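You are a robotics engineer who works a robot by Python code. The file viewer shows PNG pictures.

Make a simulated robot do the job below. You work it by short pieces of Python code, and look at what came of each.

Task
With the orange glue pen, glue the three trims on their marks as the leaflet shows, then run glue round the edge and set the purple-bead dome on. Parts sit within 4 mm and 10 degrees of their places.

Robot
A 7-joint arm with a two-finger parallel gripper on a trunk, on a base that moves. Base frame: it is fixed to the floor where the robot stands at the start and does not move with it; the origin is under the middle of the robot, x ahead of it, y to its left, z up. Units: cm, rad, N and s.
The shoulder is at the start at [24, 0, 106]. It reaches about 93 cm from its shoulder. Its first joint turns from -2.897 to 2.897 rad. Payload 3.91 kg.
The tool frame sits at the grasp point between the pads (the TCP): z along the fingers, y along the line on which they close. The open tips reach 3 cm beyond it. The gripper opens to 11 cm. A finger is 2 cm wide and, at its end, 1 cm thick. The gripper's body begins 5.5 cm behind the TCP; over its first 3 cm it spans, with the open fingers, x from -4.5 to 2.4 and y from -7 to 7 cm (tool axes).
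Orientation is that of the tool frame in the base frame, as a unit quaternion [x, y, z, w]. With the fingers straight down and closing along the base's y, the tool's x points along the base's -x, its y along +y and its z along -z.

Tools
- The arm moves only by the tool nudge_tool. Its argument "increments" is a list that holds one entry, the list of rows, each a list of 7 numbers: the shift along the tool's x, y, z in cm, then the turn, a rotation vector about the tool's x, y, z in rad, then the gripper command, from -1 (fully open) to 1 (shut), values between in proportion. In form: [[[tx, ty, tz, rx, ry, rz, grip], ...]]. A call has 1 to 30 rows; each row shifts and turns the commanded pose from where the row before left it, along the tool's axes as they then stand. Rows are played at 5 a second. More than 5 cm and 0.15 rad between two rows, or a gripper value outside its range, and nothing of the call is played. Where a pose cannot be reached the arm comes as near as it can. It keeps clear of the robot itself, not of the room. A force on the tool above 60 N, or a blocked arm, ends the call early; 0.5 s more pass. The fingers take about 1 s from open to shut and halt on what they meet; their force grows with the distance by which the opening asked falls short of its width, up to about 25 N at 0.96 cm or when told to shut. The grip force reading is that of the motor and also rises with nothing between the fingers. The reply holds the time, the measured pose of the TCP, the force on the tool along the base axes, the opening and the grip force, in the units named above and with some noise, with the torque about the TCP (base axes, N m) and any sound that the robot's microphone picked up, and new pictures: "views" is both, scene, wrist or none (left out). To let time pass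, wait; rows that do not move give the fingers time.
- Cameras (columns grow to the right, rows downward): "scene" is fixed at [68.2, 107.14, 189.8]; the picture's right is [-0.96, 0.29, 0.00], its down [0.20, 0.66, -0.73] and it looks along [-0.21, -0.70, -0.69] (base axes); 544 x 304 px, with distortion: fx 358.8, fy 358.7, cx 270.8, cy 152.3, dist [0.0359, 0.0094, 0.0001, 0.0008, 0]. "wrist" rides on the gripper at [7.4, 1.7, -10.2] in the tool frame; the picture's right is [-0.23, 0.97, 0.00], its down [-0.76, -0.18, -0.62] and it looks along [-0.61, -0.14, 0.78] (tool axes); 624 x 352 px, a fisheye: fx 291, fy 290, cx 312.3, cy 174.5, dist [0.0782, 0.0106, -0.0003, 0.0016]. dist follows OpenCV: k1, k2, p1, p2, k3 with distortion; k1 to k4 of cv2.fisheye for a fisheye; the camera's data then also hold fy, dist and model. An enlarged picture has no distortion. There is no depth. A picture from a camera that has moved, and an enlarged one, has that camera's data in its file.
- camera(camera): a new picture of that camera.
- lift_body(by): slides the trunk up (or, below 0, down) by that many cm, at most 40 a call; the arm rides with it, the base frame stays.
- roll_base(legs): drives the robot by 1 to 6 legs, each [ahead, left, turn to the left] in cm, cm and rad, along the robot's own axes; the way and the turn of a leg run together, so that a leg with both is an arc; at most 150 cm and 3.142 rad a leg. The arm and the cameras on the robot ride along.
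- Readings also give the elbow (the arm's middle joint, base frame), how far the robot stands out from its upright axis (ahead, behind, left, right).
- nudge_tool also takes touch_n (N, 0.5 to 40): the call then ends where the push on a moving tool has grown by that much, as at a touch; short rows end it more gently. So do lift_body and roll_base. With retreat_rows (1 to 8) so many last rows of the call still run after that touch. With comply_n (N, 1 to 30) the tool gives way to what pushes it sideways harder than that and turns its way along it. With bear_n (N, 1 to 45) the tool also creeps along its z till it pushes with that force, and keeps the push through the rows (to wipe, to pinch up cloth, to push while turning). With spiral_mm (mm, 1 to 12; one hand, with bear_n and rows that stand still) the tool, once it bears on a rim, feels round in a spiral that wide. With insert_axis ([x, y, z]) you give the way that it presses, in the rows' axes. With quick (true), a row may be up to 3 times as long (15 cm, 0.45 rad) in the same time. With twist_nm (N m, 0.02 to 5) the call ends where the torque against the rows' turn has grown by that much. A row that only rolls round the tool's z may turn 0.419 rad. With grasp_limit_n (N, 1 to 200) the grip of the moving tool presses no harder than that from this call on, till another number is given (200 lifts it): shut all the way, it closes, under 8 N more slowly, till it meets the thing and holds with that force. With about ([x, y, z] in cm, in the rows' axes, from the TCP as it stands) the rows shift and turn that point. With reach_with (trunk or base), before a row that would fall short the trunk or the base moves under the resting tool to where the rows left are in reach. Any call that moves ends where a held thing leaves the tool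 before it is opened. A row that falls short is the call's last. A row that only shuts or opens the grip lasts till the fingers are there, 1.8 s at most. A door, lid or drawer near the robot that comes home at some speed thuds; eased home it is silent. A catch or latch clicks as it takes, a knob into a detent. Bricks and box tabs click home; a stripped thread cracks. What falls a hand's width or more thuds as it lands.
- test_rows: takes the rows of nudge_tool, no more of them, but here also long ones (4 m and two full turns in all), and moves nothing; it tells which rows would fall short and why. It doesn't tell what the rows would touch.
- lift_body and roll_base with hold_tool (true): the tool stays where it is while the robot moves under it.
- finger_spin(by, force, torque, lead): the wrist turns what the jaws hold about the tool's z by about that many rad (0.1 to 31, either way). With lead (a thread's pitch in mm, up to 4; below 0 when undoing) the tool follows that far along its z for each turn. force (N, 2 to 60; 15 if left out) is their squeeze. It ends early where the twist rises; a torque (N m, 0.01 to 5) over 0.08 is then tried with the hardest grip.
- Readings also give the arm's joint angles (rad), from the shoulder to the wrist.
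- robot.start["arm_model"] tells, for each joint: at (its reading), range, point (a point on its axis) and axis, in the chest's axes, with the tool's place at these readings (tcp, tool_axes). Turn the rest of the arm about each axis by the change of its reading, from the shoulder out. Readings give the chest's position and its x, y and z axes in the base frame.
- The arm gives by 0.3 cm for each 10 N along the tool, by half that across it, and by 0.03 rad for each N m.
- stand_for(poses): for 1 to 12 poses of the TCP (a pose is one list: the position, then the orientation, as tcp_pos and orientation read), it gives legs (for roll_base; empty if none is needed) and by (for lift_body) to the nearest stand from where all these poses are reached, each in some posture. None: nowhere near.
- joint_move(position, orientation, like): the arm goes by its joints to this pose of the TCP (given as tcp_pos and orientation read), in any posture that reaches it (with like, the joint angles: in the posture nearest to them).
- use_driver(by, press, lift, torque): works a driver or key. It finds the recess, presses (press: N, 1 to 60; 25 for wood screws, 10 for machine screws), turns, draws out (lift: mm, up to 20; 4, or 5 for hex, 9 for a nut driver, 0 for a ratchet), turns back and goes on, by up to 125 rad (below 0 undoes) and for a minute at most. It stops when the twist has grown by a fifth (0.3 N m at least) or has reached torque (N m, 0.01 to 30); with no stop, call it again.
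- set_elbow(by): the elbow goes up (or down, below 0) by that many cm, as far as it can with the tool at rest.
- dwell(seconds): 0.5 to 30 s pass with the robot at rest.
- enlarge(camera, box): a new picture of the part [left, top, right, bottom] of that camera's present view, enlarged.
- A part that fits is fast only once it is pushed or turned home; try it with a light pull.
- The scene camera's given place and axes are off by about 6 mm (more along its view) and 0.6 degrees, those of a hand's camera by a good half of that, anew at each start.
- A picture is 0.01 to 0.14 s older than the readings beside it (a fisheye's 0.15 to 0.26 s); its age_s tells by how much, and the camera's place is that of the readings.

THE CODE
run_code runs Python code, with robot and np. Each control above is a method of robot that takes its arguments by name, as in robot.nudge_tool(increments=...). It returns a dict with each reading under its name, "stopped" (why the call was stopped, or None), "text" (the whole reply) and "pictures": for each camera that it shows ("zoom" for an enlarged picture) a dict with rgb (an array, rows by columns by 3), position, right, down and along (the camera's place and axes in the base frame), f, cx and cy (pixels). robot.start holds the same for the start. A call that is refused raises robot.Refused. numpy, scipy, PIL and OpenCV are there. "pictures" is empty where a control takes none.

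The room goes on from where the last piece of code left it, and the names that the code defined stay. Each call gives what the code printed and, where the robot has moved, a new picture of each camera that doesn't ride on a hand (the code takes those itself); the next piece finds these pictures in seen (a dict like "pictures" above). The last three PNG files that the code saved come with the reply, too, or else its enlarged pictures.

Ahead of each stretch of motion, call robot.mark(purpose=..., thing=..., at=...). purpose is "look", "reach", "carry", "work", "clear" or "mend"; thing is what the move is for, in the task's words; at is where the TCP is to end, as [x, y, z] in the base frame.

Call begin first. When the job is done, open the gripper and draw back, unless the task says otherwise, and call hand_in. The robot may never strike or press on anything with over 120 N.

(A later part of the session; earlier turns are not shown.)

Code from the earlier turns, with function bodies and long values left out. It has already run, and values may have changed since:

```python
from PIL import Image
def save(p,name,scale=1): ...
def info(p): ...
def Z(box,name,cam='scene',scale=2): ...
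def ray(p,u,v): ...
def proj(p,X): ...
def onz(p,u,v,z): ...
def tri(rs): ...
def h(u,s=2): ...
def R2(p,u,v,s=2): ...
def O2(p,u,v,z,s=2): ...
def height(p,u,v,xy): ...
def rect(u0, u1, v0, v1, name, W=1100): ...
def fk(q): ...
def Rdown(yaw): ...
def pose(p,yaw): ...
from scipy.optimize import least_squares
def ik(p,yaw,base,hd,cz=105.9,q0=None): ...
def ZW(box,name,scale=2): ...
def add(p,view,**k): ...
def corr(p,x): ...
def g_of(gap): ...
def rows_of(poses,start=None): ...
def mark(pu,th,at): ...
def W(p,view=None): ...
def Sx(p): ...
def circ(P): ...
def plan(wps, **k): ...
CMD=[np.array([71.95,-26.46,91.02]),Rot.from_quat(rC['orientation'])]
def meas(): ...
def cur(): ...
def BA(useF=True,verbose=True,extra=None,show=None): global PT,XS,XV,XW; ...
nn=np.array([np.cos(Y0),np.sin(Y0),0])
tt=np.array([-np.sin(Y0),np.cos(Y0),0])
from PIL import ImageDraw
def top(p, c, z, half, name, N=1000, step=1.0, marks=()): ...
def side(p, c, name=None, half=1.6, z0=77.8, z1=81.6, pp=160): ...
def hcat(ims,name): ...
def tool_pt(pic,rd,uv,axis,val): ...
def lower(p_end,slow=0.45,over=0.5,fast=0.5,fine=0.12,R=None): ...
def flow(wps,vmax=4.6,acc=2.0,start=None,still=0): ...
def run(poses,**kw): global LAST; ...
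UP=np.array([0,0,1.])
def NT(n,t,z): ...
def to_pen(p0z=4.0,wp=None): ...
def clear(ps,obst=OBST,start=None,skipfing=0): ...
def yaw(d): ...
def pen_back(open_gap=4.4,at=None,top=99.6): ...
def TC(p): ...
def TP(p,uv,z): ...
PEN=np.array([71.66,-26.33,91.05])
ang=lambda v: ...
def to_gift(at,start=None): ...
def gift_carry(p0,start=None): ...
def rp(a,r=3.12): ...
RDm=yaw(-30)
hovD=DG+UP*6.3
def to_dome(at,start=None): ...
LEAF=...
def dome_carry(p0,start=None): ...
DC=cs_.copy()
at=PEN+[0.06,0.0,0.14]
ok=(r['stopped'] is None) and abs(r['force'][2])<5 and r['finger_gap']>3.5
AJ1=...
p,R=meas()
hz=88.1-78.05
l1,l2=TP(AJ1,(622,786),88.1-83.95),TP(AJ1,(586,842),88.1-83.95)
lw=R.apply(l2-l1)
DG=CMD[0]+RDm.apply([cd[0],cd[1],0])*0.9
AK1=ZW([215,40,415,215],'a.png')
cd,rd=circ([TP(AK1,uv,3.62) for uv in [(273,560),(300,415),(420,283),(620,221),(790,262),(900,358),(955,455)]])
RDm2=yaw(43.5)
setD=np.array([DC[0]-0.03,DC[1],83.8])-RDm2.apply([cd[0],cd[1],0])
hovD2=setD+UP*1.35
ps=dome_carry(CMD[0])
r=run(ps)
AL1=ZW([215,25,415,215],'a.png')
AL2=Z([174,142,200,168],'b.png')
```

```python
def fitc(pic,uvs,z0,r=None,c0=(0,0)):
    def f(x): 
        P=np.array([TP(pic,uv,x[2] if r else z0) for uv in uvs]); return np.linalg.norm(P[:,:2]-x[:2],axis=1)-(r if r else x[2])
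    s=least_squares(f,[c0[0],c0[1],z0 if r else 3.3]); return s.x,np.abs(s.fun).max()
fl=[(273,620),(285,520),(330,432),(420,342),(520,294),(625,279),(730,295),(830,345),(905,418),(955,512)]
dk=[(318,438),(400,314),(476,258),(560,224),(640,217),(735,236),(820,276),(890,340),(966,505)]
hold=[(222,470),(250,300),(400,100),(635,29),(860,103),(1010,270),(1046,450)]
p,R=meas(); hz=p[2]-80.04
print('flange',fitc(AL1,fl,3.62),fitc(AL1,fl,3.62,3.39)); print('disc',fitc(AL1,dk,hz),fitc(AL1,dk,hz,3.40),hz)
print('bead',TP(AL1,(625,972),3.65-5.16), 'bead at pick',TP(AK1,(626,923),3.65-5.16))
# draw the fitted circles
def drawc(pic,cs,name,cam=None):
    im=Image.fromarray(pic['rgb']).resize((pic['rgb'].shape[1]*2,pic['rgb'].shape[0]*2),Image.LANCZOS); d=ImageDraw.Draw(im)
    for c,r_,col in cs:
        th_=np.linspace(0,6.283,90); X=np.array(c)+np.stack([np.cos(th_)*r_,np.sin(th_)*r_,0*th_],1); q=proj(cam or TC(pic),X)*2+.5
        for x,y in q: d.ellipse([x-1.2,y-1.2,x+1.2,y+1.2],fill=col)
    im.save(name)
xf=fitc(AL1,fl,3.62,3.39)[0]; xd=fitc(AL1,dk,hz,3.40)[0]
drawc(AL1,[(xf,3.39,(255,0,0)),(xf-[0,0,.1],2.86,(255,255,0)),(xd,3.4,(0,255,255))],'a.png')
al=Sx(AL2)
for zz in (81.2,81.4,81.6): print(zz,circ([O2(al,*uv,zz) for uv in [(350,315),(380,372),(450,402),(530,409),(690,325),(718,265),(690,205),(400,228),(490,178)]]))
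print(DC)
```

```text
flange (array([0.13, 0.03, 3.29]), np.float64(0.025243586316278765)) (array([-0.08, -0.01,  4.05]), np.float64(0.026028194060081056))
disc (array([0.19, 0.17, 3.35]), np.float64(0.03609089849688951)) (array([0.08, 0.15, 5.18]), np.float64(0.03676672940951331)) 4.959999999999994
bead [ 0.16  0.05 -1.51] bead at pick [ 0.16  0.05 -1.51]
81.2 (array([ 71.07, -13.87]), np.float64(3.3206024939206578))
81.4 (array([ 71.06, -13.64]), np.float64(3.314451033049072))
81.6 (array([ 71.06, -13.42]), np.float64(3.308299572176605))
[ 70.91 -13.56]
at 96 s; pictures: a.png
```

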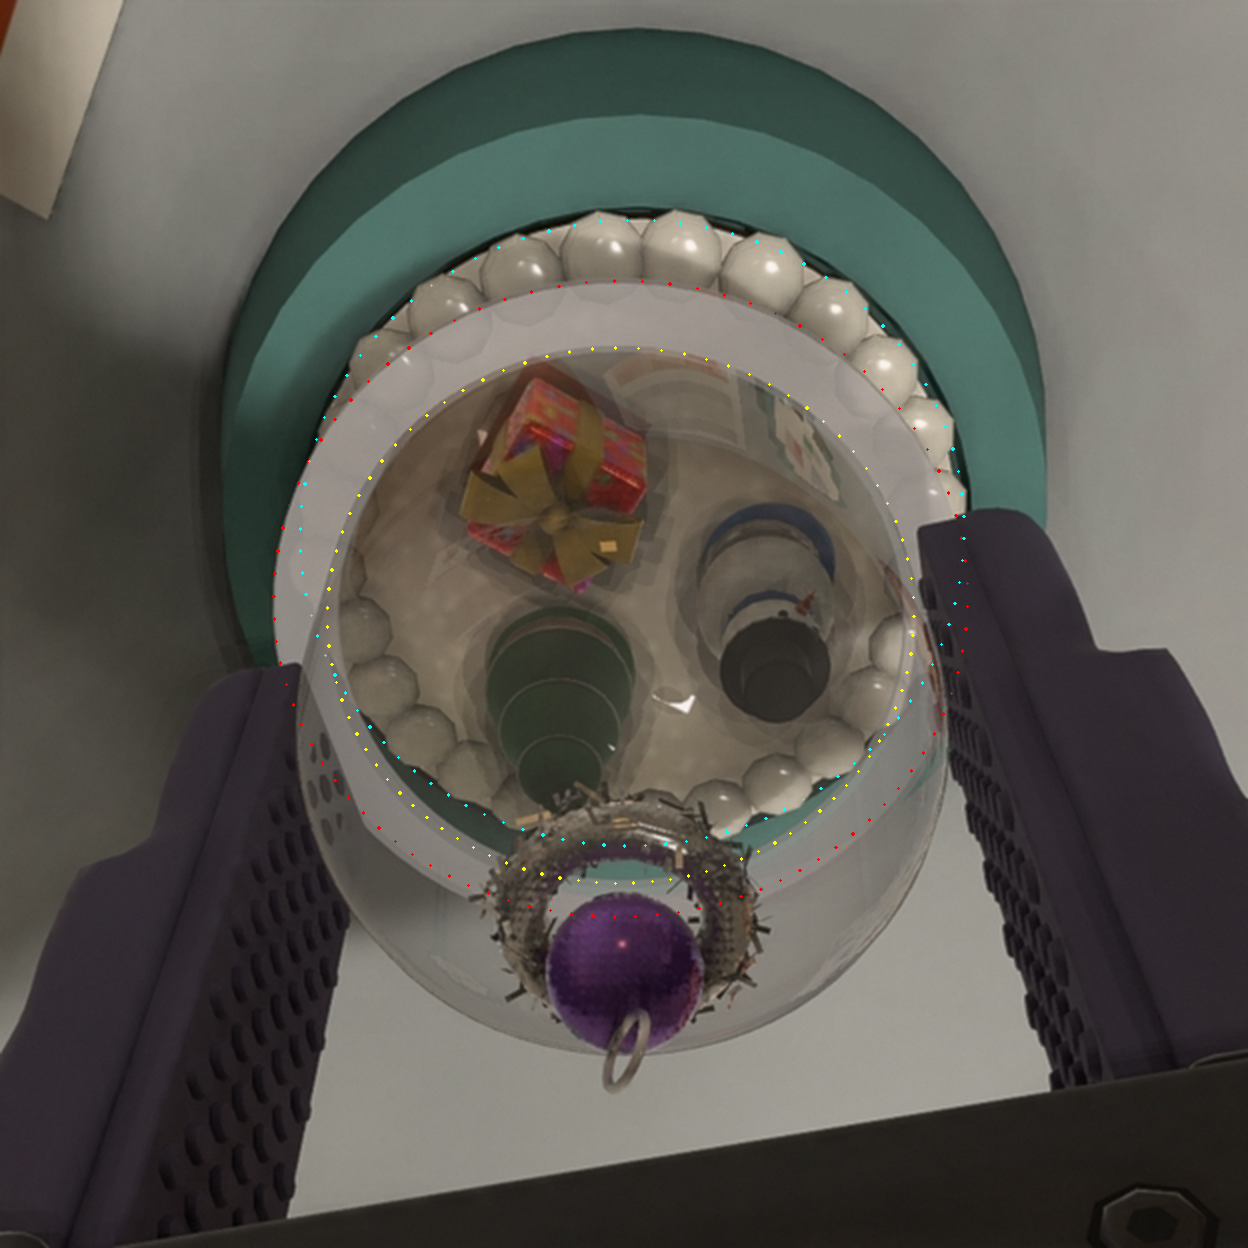

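```python
setD=CMD[0]+[-0.17,0.09,0]; setD[2]=83.93
mark('carry','purple-bead dome',setD)
r=run(lower(setD,slow=0.28,over=0.6,fine=0.14),touch_n=4); rAM=r
AM1=ZW([215,25,415,215],'a.png')
AM2=Z([174,142,200,168],'b.png')
```

```text
[9 rows] t 96.4->98.2 pos [ 70.87 -13.53  83.76] err [-0.03 -0.09  0.  ] rerr [-0.17  0.32  0.39] F [-0.9, 0.5, -0.4] gap 5.56 gf 10.8 stop stopped in row 7: the force on the tool changed by as much as was asked; the commanded pose now lies on the row's line, as far along as the tool got []
at 98 s; pictures: scene, a.png, b.png
```

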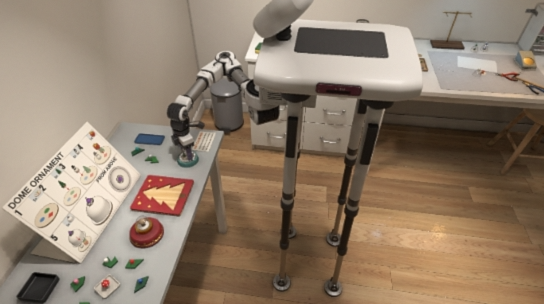

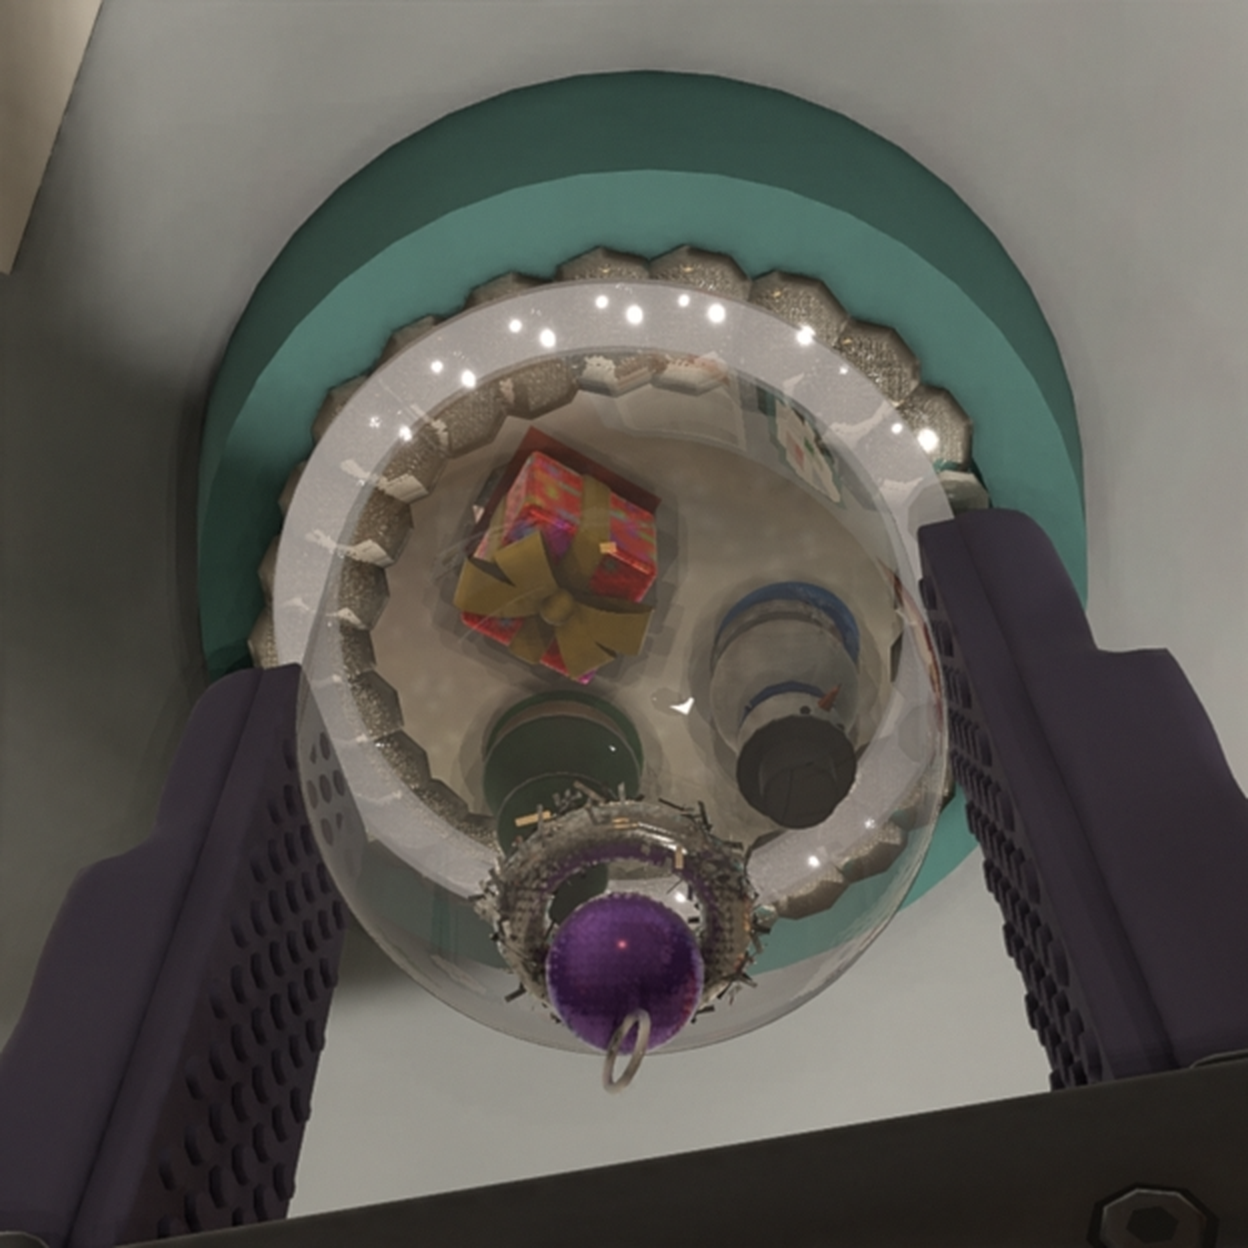

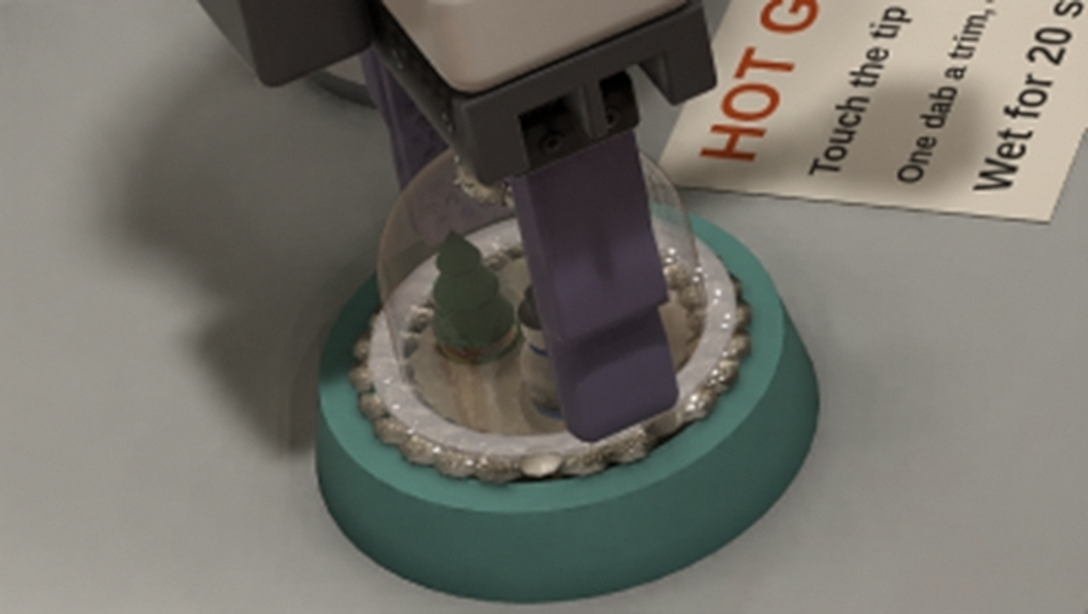

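```python
hz=3.75
a,b=TP(AM1,(531,427),hz),TP(AM1,(662,503),hz); e=(b-a)/np.linalg.norm(b-a); print(a,b,np.linalg.norm(b-a))
# red corners r2, r3 in the disc's frame
dc0=np.array([70.98,-13.42,PT['r2'][2]]); e0=(PT['r3']-PT['r2']); e0/=np.linalg.norm(e0); n0=np.array([e0[1],-e0[0],0]); m0=(PT['r2']+PT['r3'])/2
u_,w_=(dc0-m0)@e0,(dc0-m0)@n0
nT=np.array([-e[1],e[0],0]); dcT=(a+b)/2+u_*e+w_*nT; print('disc centre in tool',dcT,'flange',fitc(AM1,fl,3.65))
mark('clear','purple-bead dome',CMD[0])
r=run([(CMD[0],RDm2,g_of(8.0))])
AN1=ZW([215,25,415,215],'a.png')
```

```text
[ 2.28 -0.28  3.75] [1.33 0.7  3.75] 1.3685560128046532
disc centre in tool [-0.06  0.16  3.75] flange (array([0.12, 0.03, 3.3 ]), np.float64(0.025296726507665568))
[1 rows] t 98.2->99.0 pos [ 70.87 -13.53  83.76] err [-0.03 -0.09  0.  ] rerr [-0.17  0.32  0.39] F [-0.6, -0.4, 0.3] gap 7.98 gf 0.1 stop None []
at 99 s; pictures: scene, a.png
```

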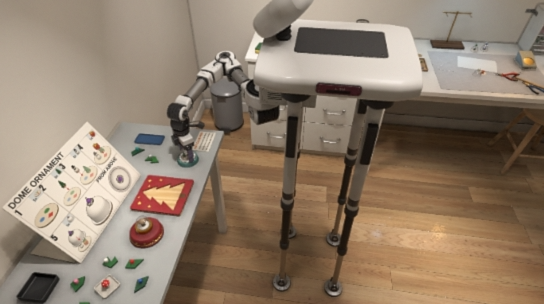

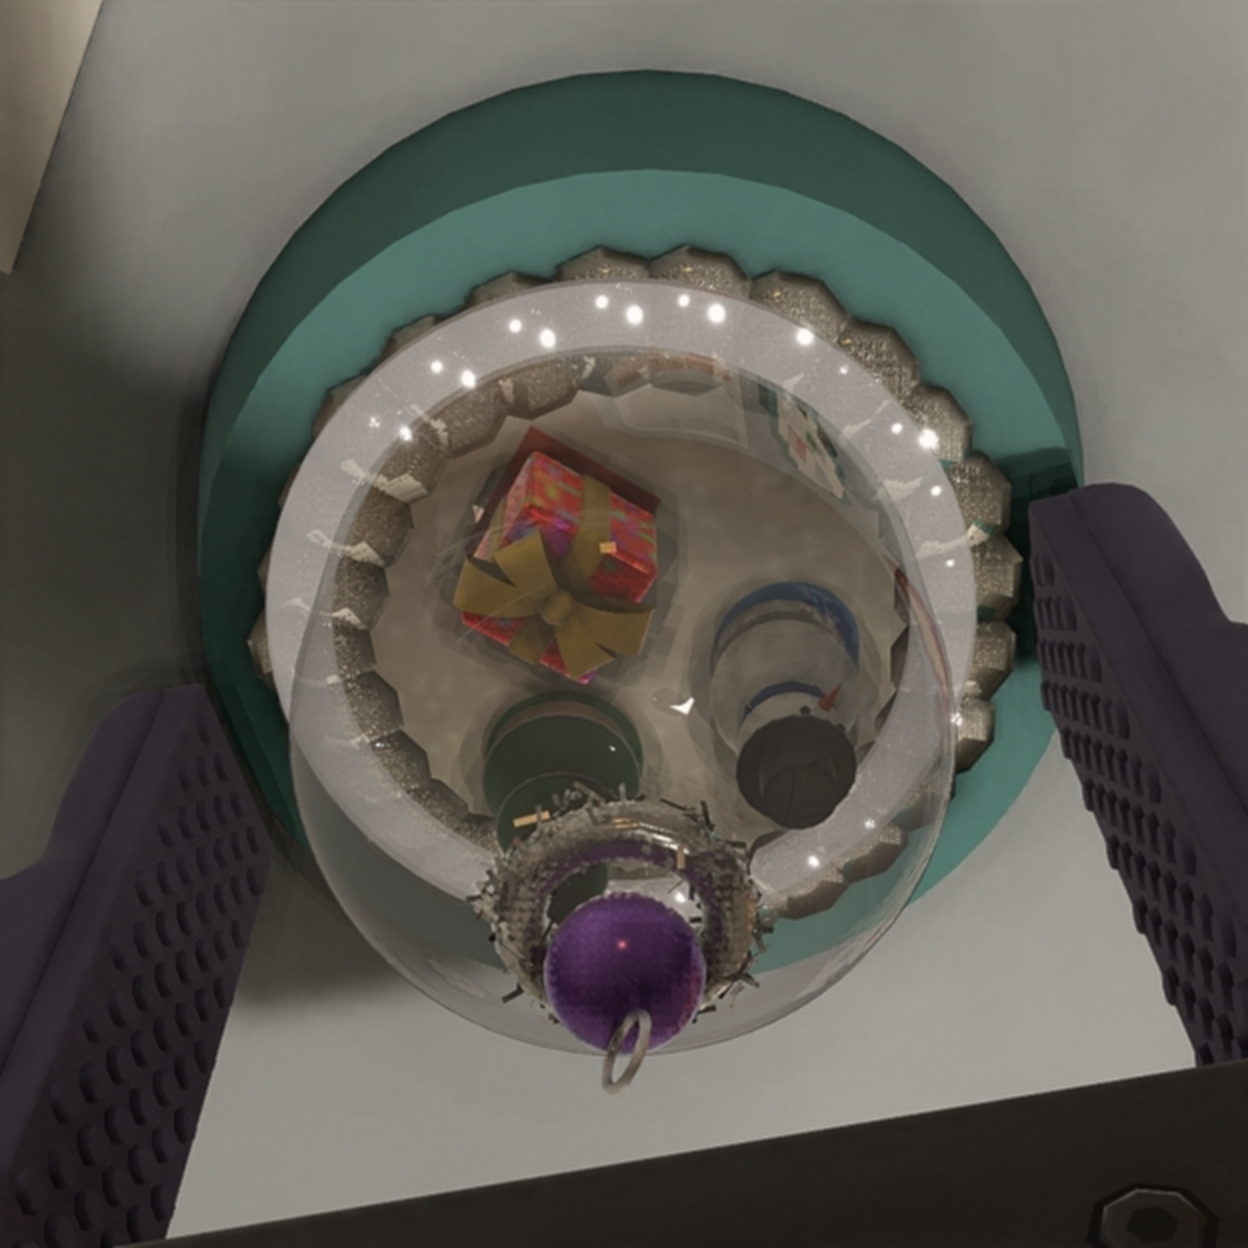

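```python
fl2=[(266,620),(280,515),(328,428),(420,340),(520,294),(625,279),(730,295),(830,343),(912,418),(960,510),(976,600),(962,705),(290,725)]
print('flange',fitc(AN1,fl2,3.65),fitc(AN1,fl2,3.65,3.39),'disc',dcT)
p0=CMD[0]; endp=p0+UP*19-nn*7+tt*2
ps=flow([dict(p=p0+UP*9,b=2),dict(p=endp,R=yaw(20),g=-1.0)]); print(clear(ps))
mark('clear','purple-bead dome',endp)
r=run(ps)
r=robot.dwell(seconds=12); LAST=r; print(r['text'])
AO1=Z([177,146,197,168],'a.png')
wO=robot.camera(camera='wrist')['pictures']['wrist']; save(wO,'b.png',2)
AO3=Z([100,105,230,200],'c.png')
```

```text
flange (array([0.02, 0.01, 3.39]), np.float64(0.0204829856464932)) (array([0.03, 0.02, 3.64]), np.float64(0.0203467017749559)) disc [-0.06  0.16  3.75]
[4.1, 4.2, 5.3, 8.0, 11.2, 13.5, 14.8]
[7 rows] t 99.0->100.9 pos [ 65.38  -8.81 102.82] err [-0.02 -0.14  0.06] rerr [-0.33  0.24  0.53] F [-0.4, 0.1, 0.1] gap 10.97 gf 0.0 stop None []
time_s: 112.9
tcp_pos: [65.39, -8.83, 102.82]
orientation: [0.04, 0.999, -0.004, -0.001]
force: [-0.6, -1.0, -0.6]
mean force: [0.01, 0.06, -0.1]
moment: [-0.01, -0.01, 0.01]
finger_gap: 10.97
finger_force: 0.1
joint angles: [1.07, 1.922, -1.079, 2.395, -0.977, 1.627, -2.066]
elbow: [43.64, -36.84, 119.37]
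trunk travel left (down, up): [-57.0, 11.2]
robot x, y, heading: [16.46, 5.87, -0.434]
stands out: [55.4, 34.0, 34.0, 34.1]
chest position: [28.99, -0.01, 105.57]
chest axes: [[0.9079, -0.4193, 0.0], [0.4193, 0.9079, 0.0], [0.0, 0.0, 1.0]]
at 113 s; pictures: scene, a.png, b.png, c.png
```

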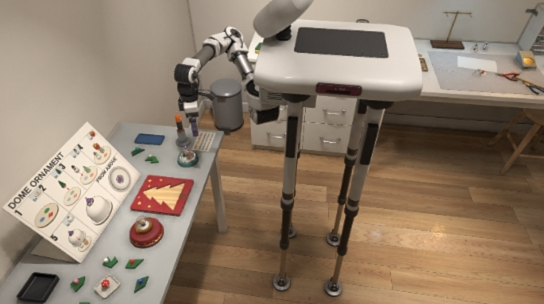

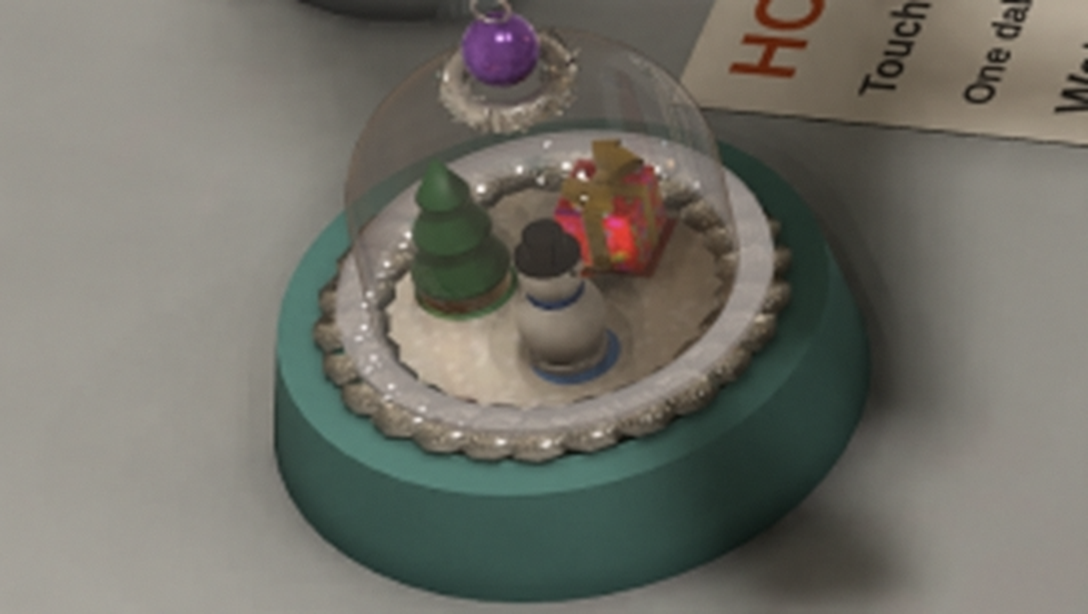

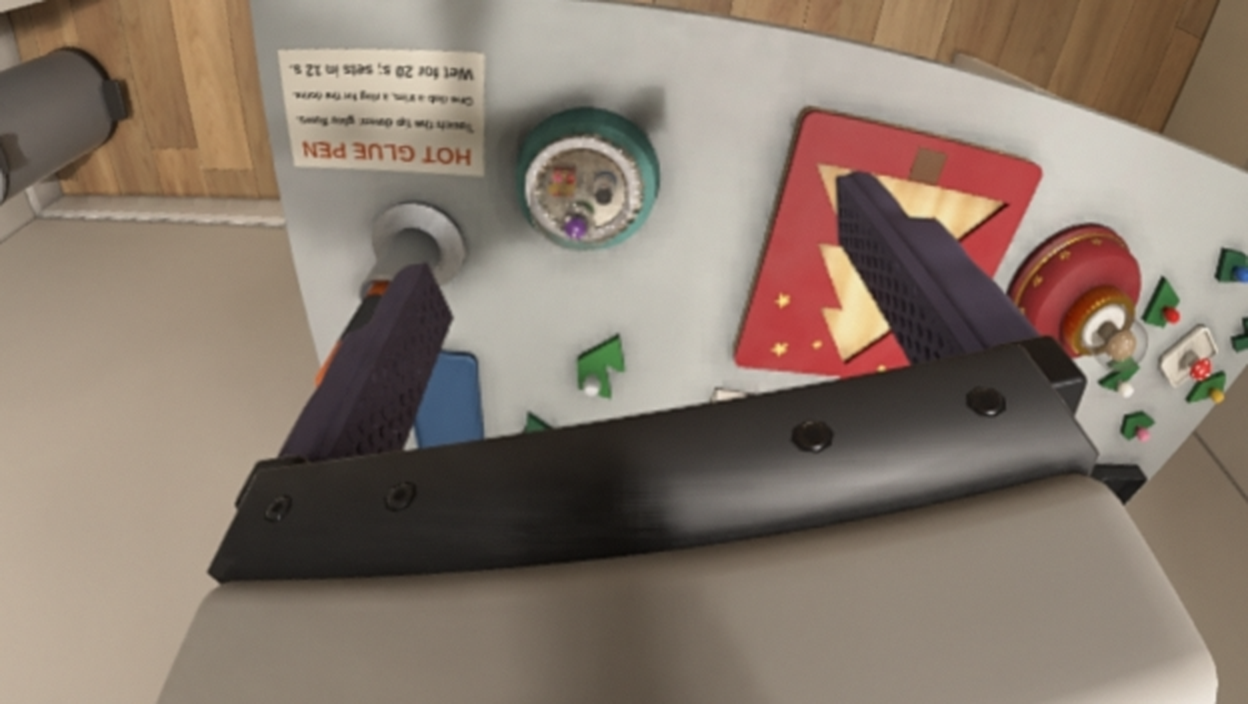

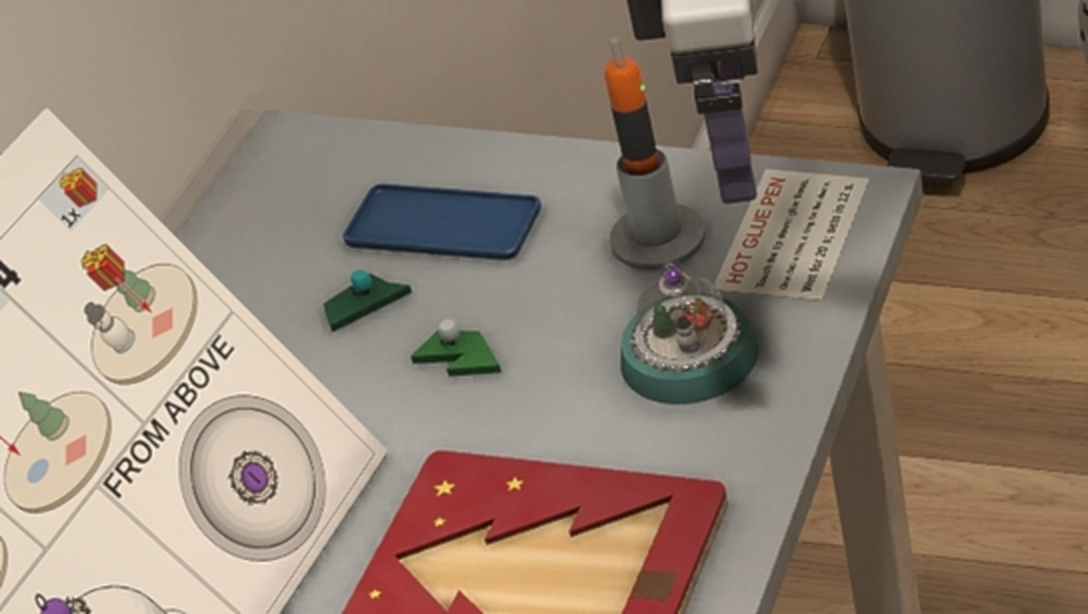

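```python
AP=ZW([255,52,335,128],'a.png')
AP2=Z([174,140,200,168],'b.png')
```

```text
at 113 s; pictures: a.png, b.png
```

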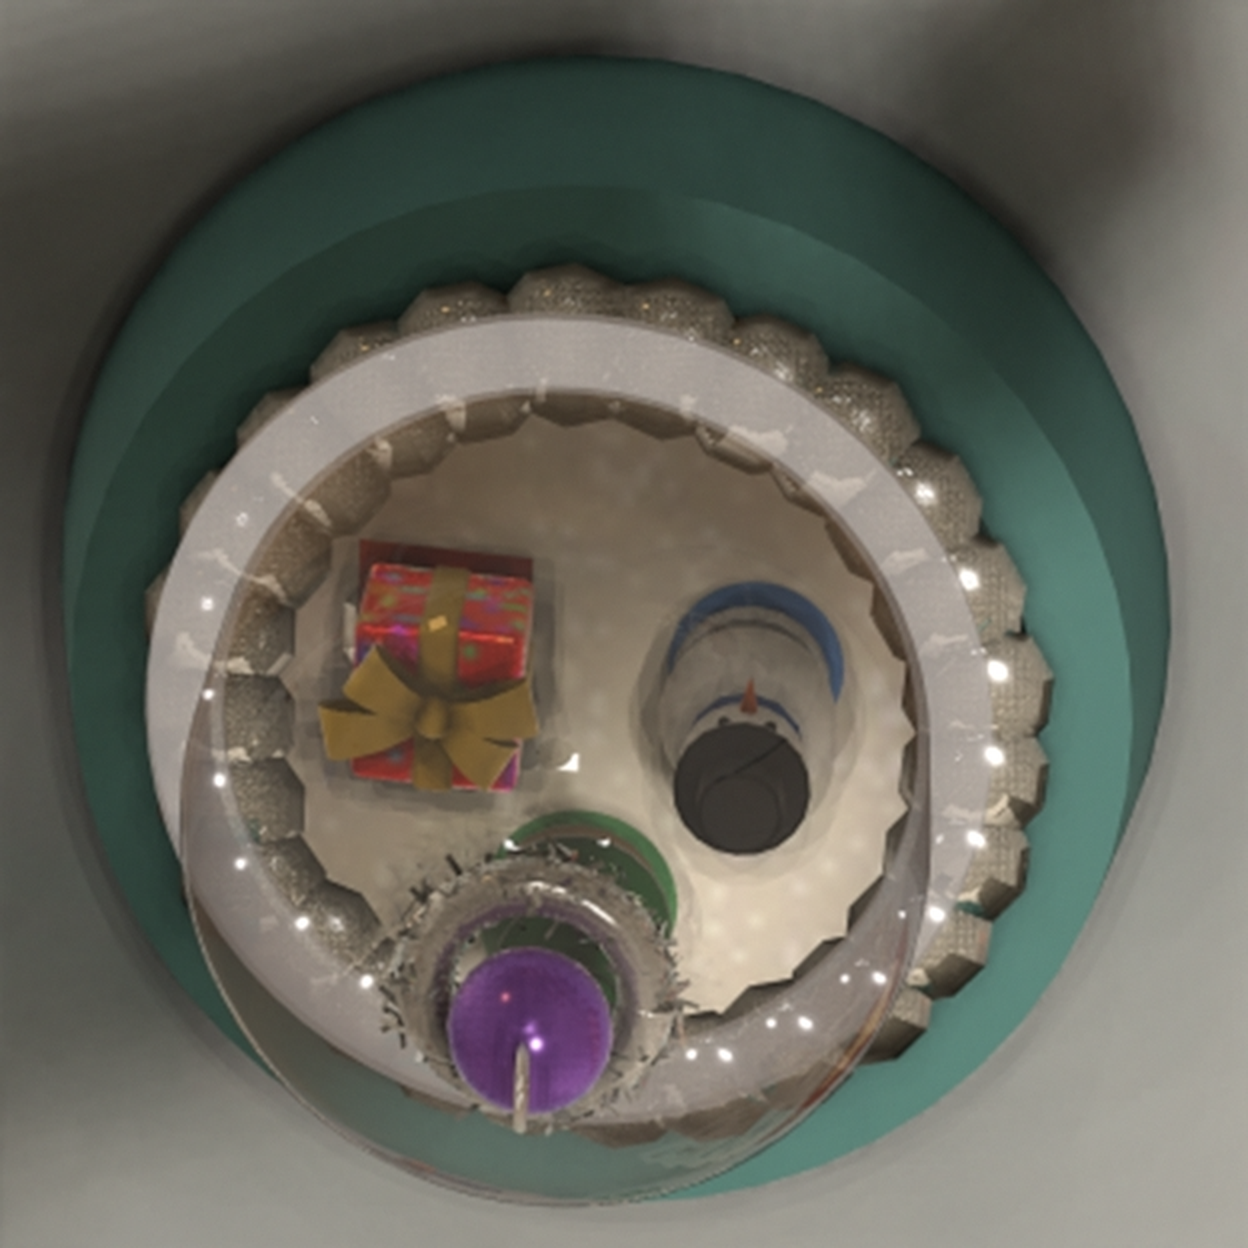

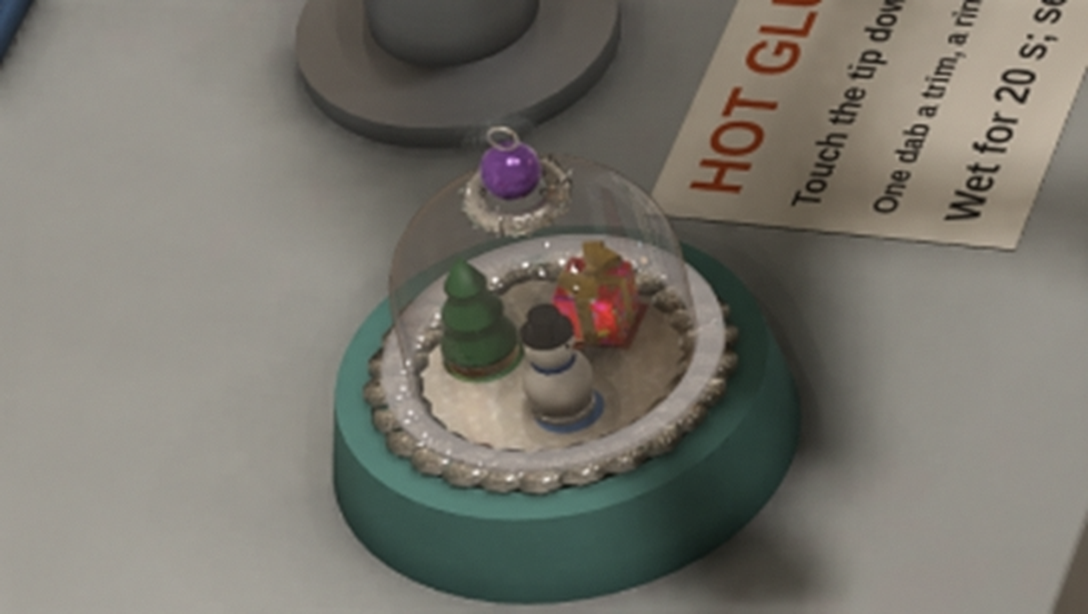

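```python
ap=W(AP)
a,b=O2(ap,360,540,80.04),O2(ap,533,560,80.04); e=(b-a)/np.linalg.norm(b-a); dcw=(a+b)/2+u_*e+w_*np.array([e[1],-e[0],0]); print(np.linalg.norm(b-a),ang(e),dcw)
cb,rb=circ([O2(ap,*uv,80.04) for uv in [(668,660),(695,605),(760,581),(820,608),(842,670)]]); print('blue',cb,rb,'centre from blue',cb+(dc0-PT['b'])[:2])
for zz in (80.15,80.25):
    c,r_=circ([O2(ap,*uv,zz) for uv in [(146,690),(180,535),(290,395),(420,329),(560,312),(720,340),(850,415),(950,540),(993,690),(965,880),(180,850)]]); print(zz,c,r_,'offset',np.linalg.norm(c-dcw[:2]))
print('bead',tri([R2(ap,530,1029),R2(Sx(AP2),510,170)]))
```

```text
1.3637075908336056 65.52938950283213 [ 71.01 -13.31  80.04]
blue [ 70.87 -11.88] 0.697650329891164 centre from blue [ 71.01 -13.3 ]
80.15 [ 70.95 -13.47] 3.4226220603648816 offset 0.16951889517125335
80.25 [ 70.91 -13.45] 3.4123186144954483 offset 0.1680038891081037
bead (array([ 70.96, -13.44,  85.31]), [0.01, 0.01])
at 113 s; pictures: none, as the robot has not moved
```

Request:
hand_in()

```text
Handed in.
```

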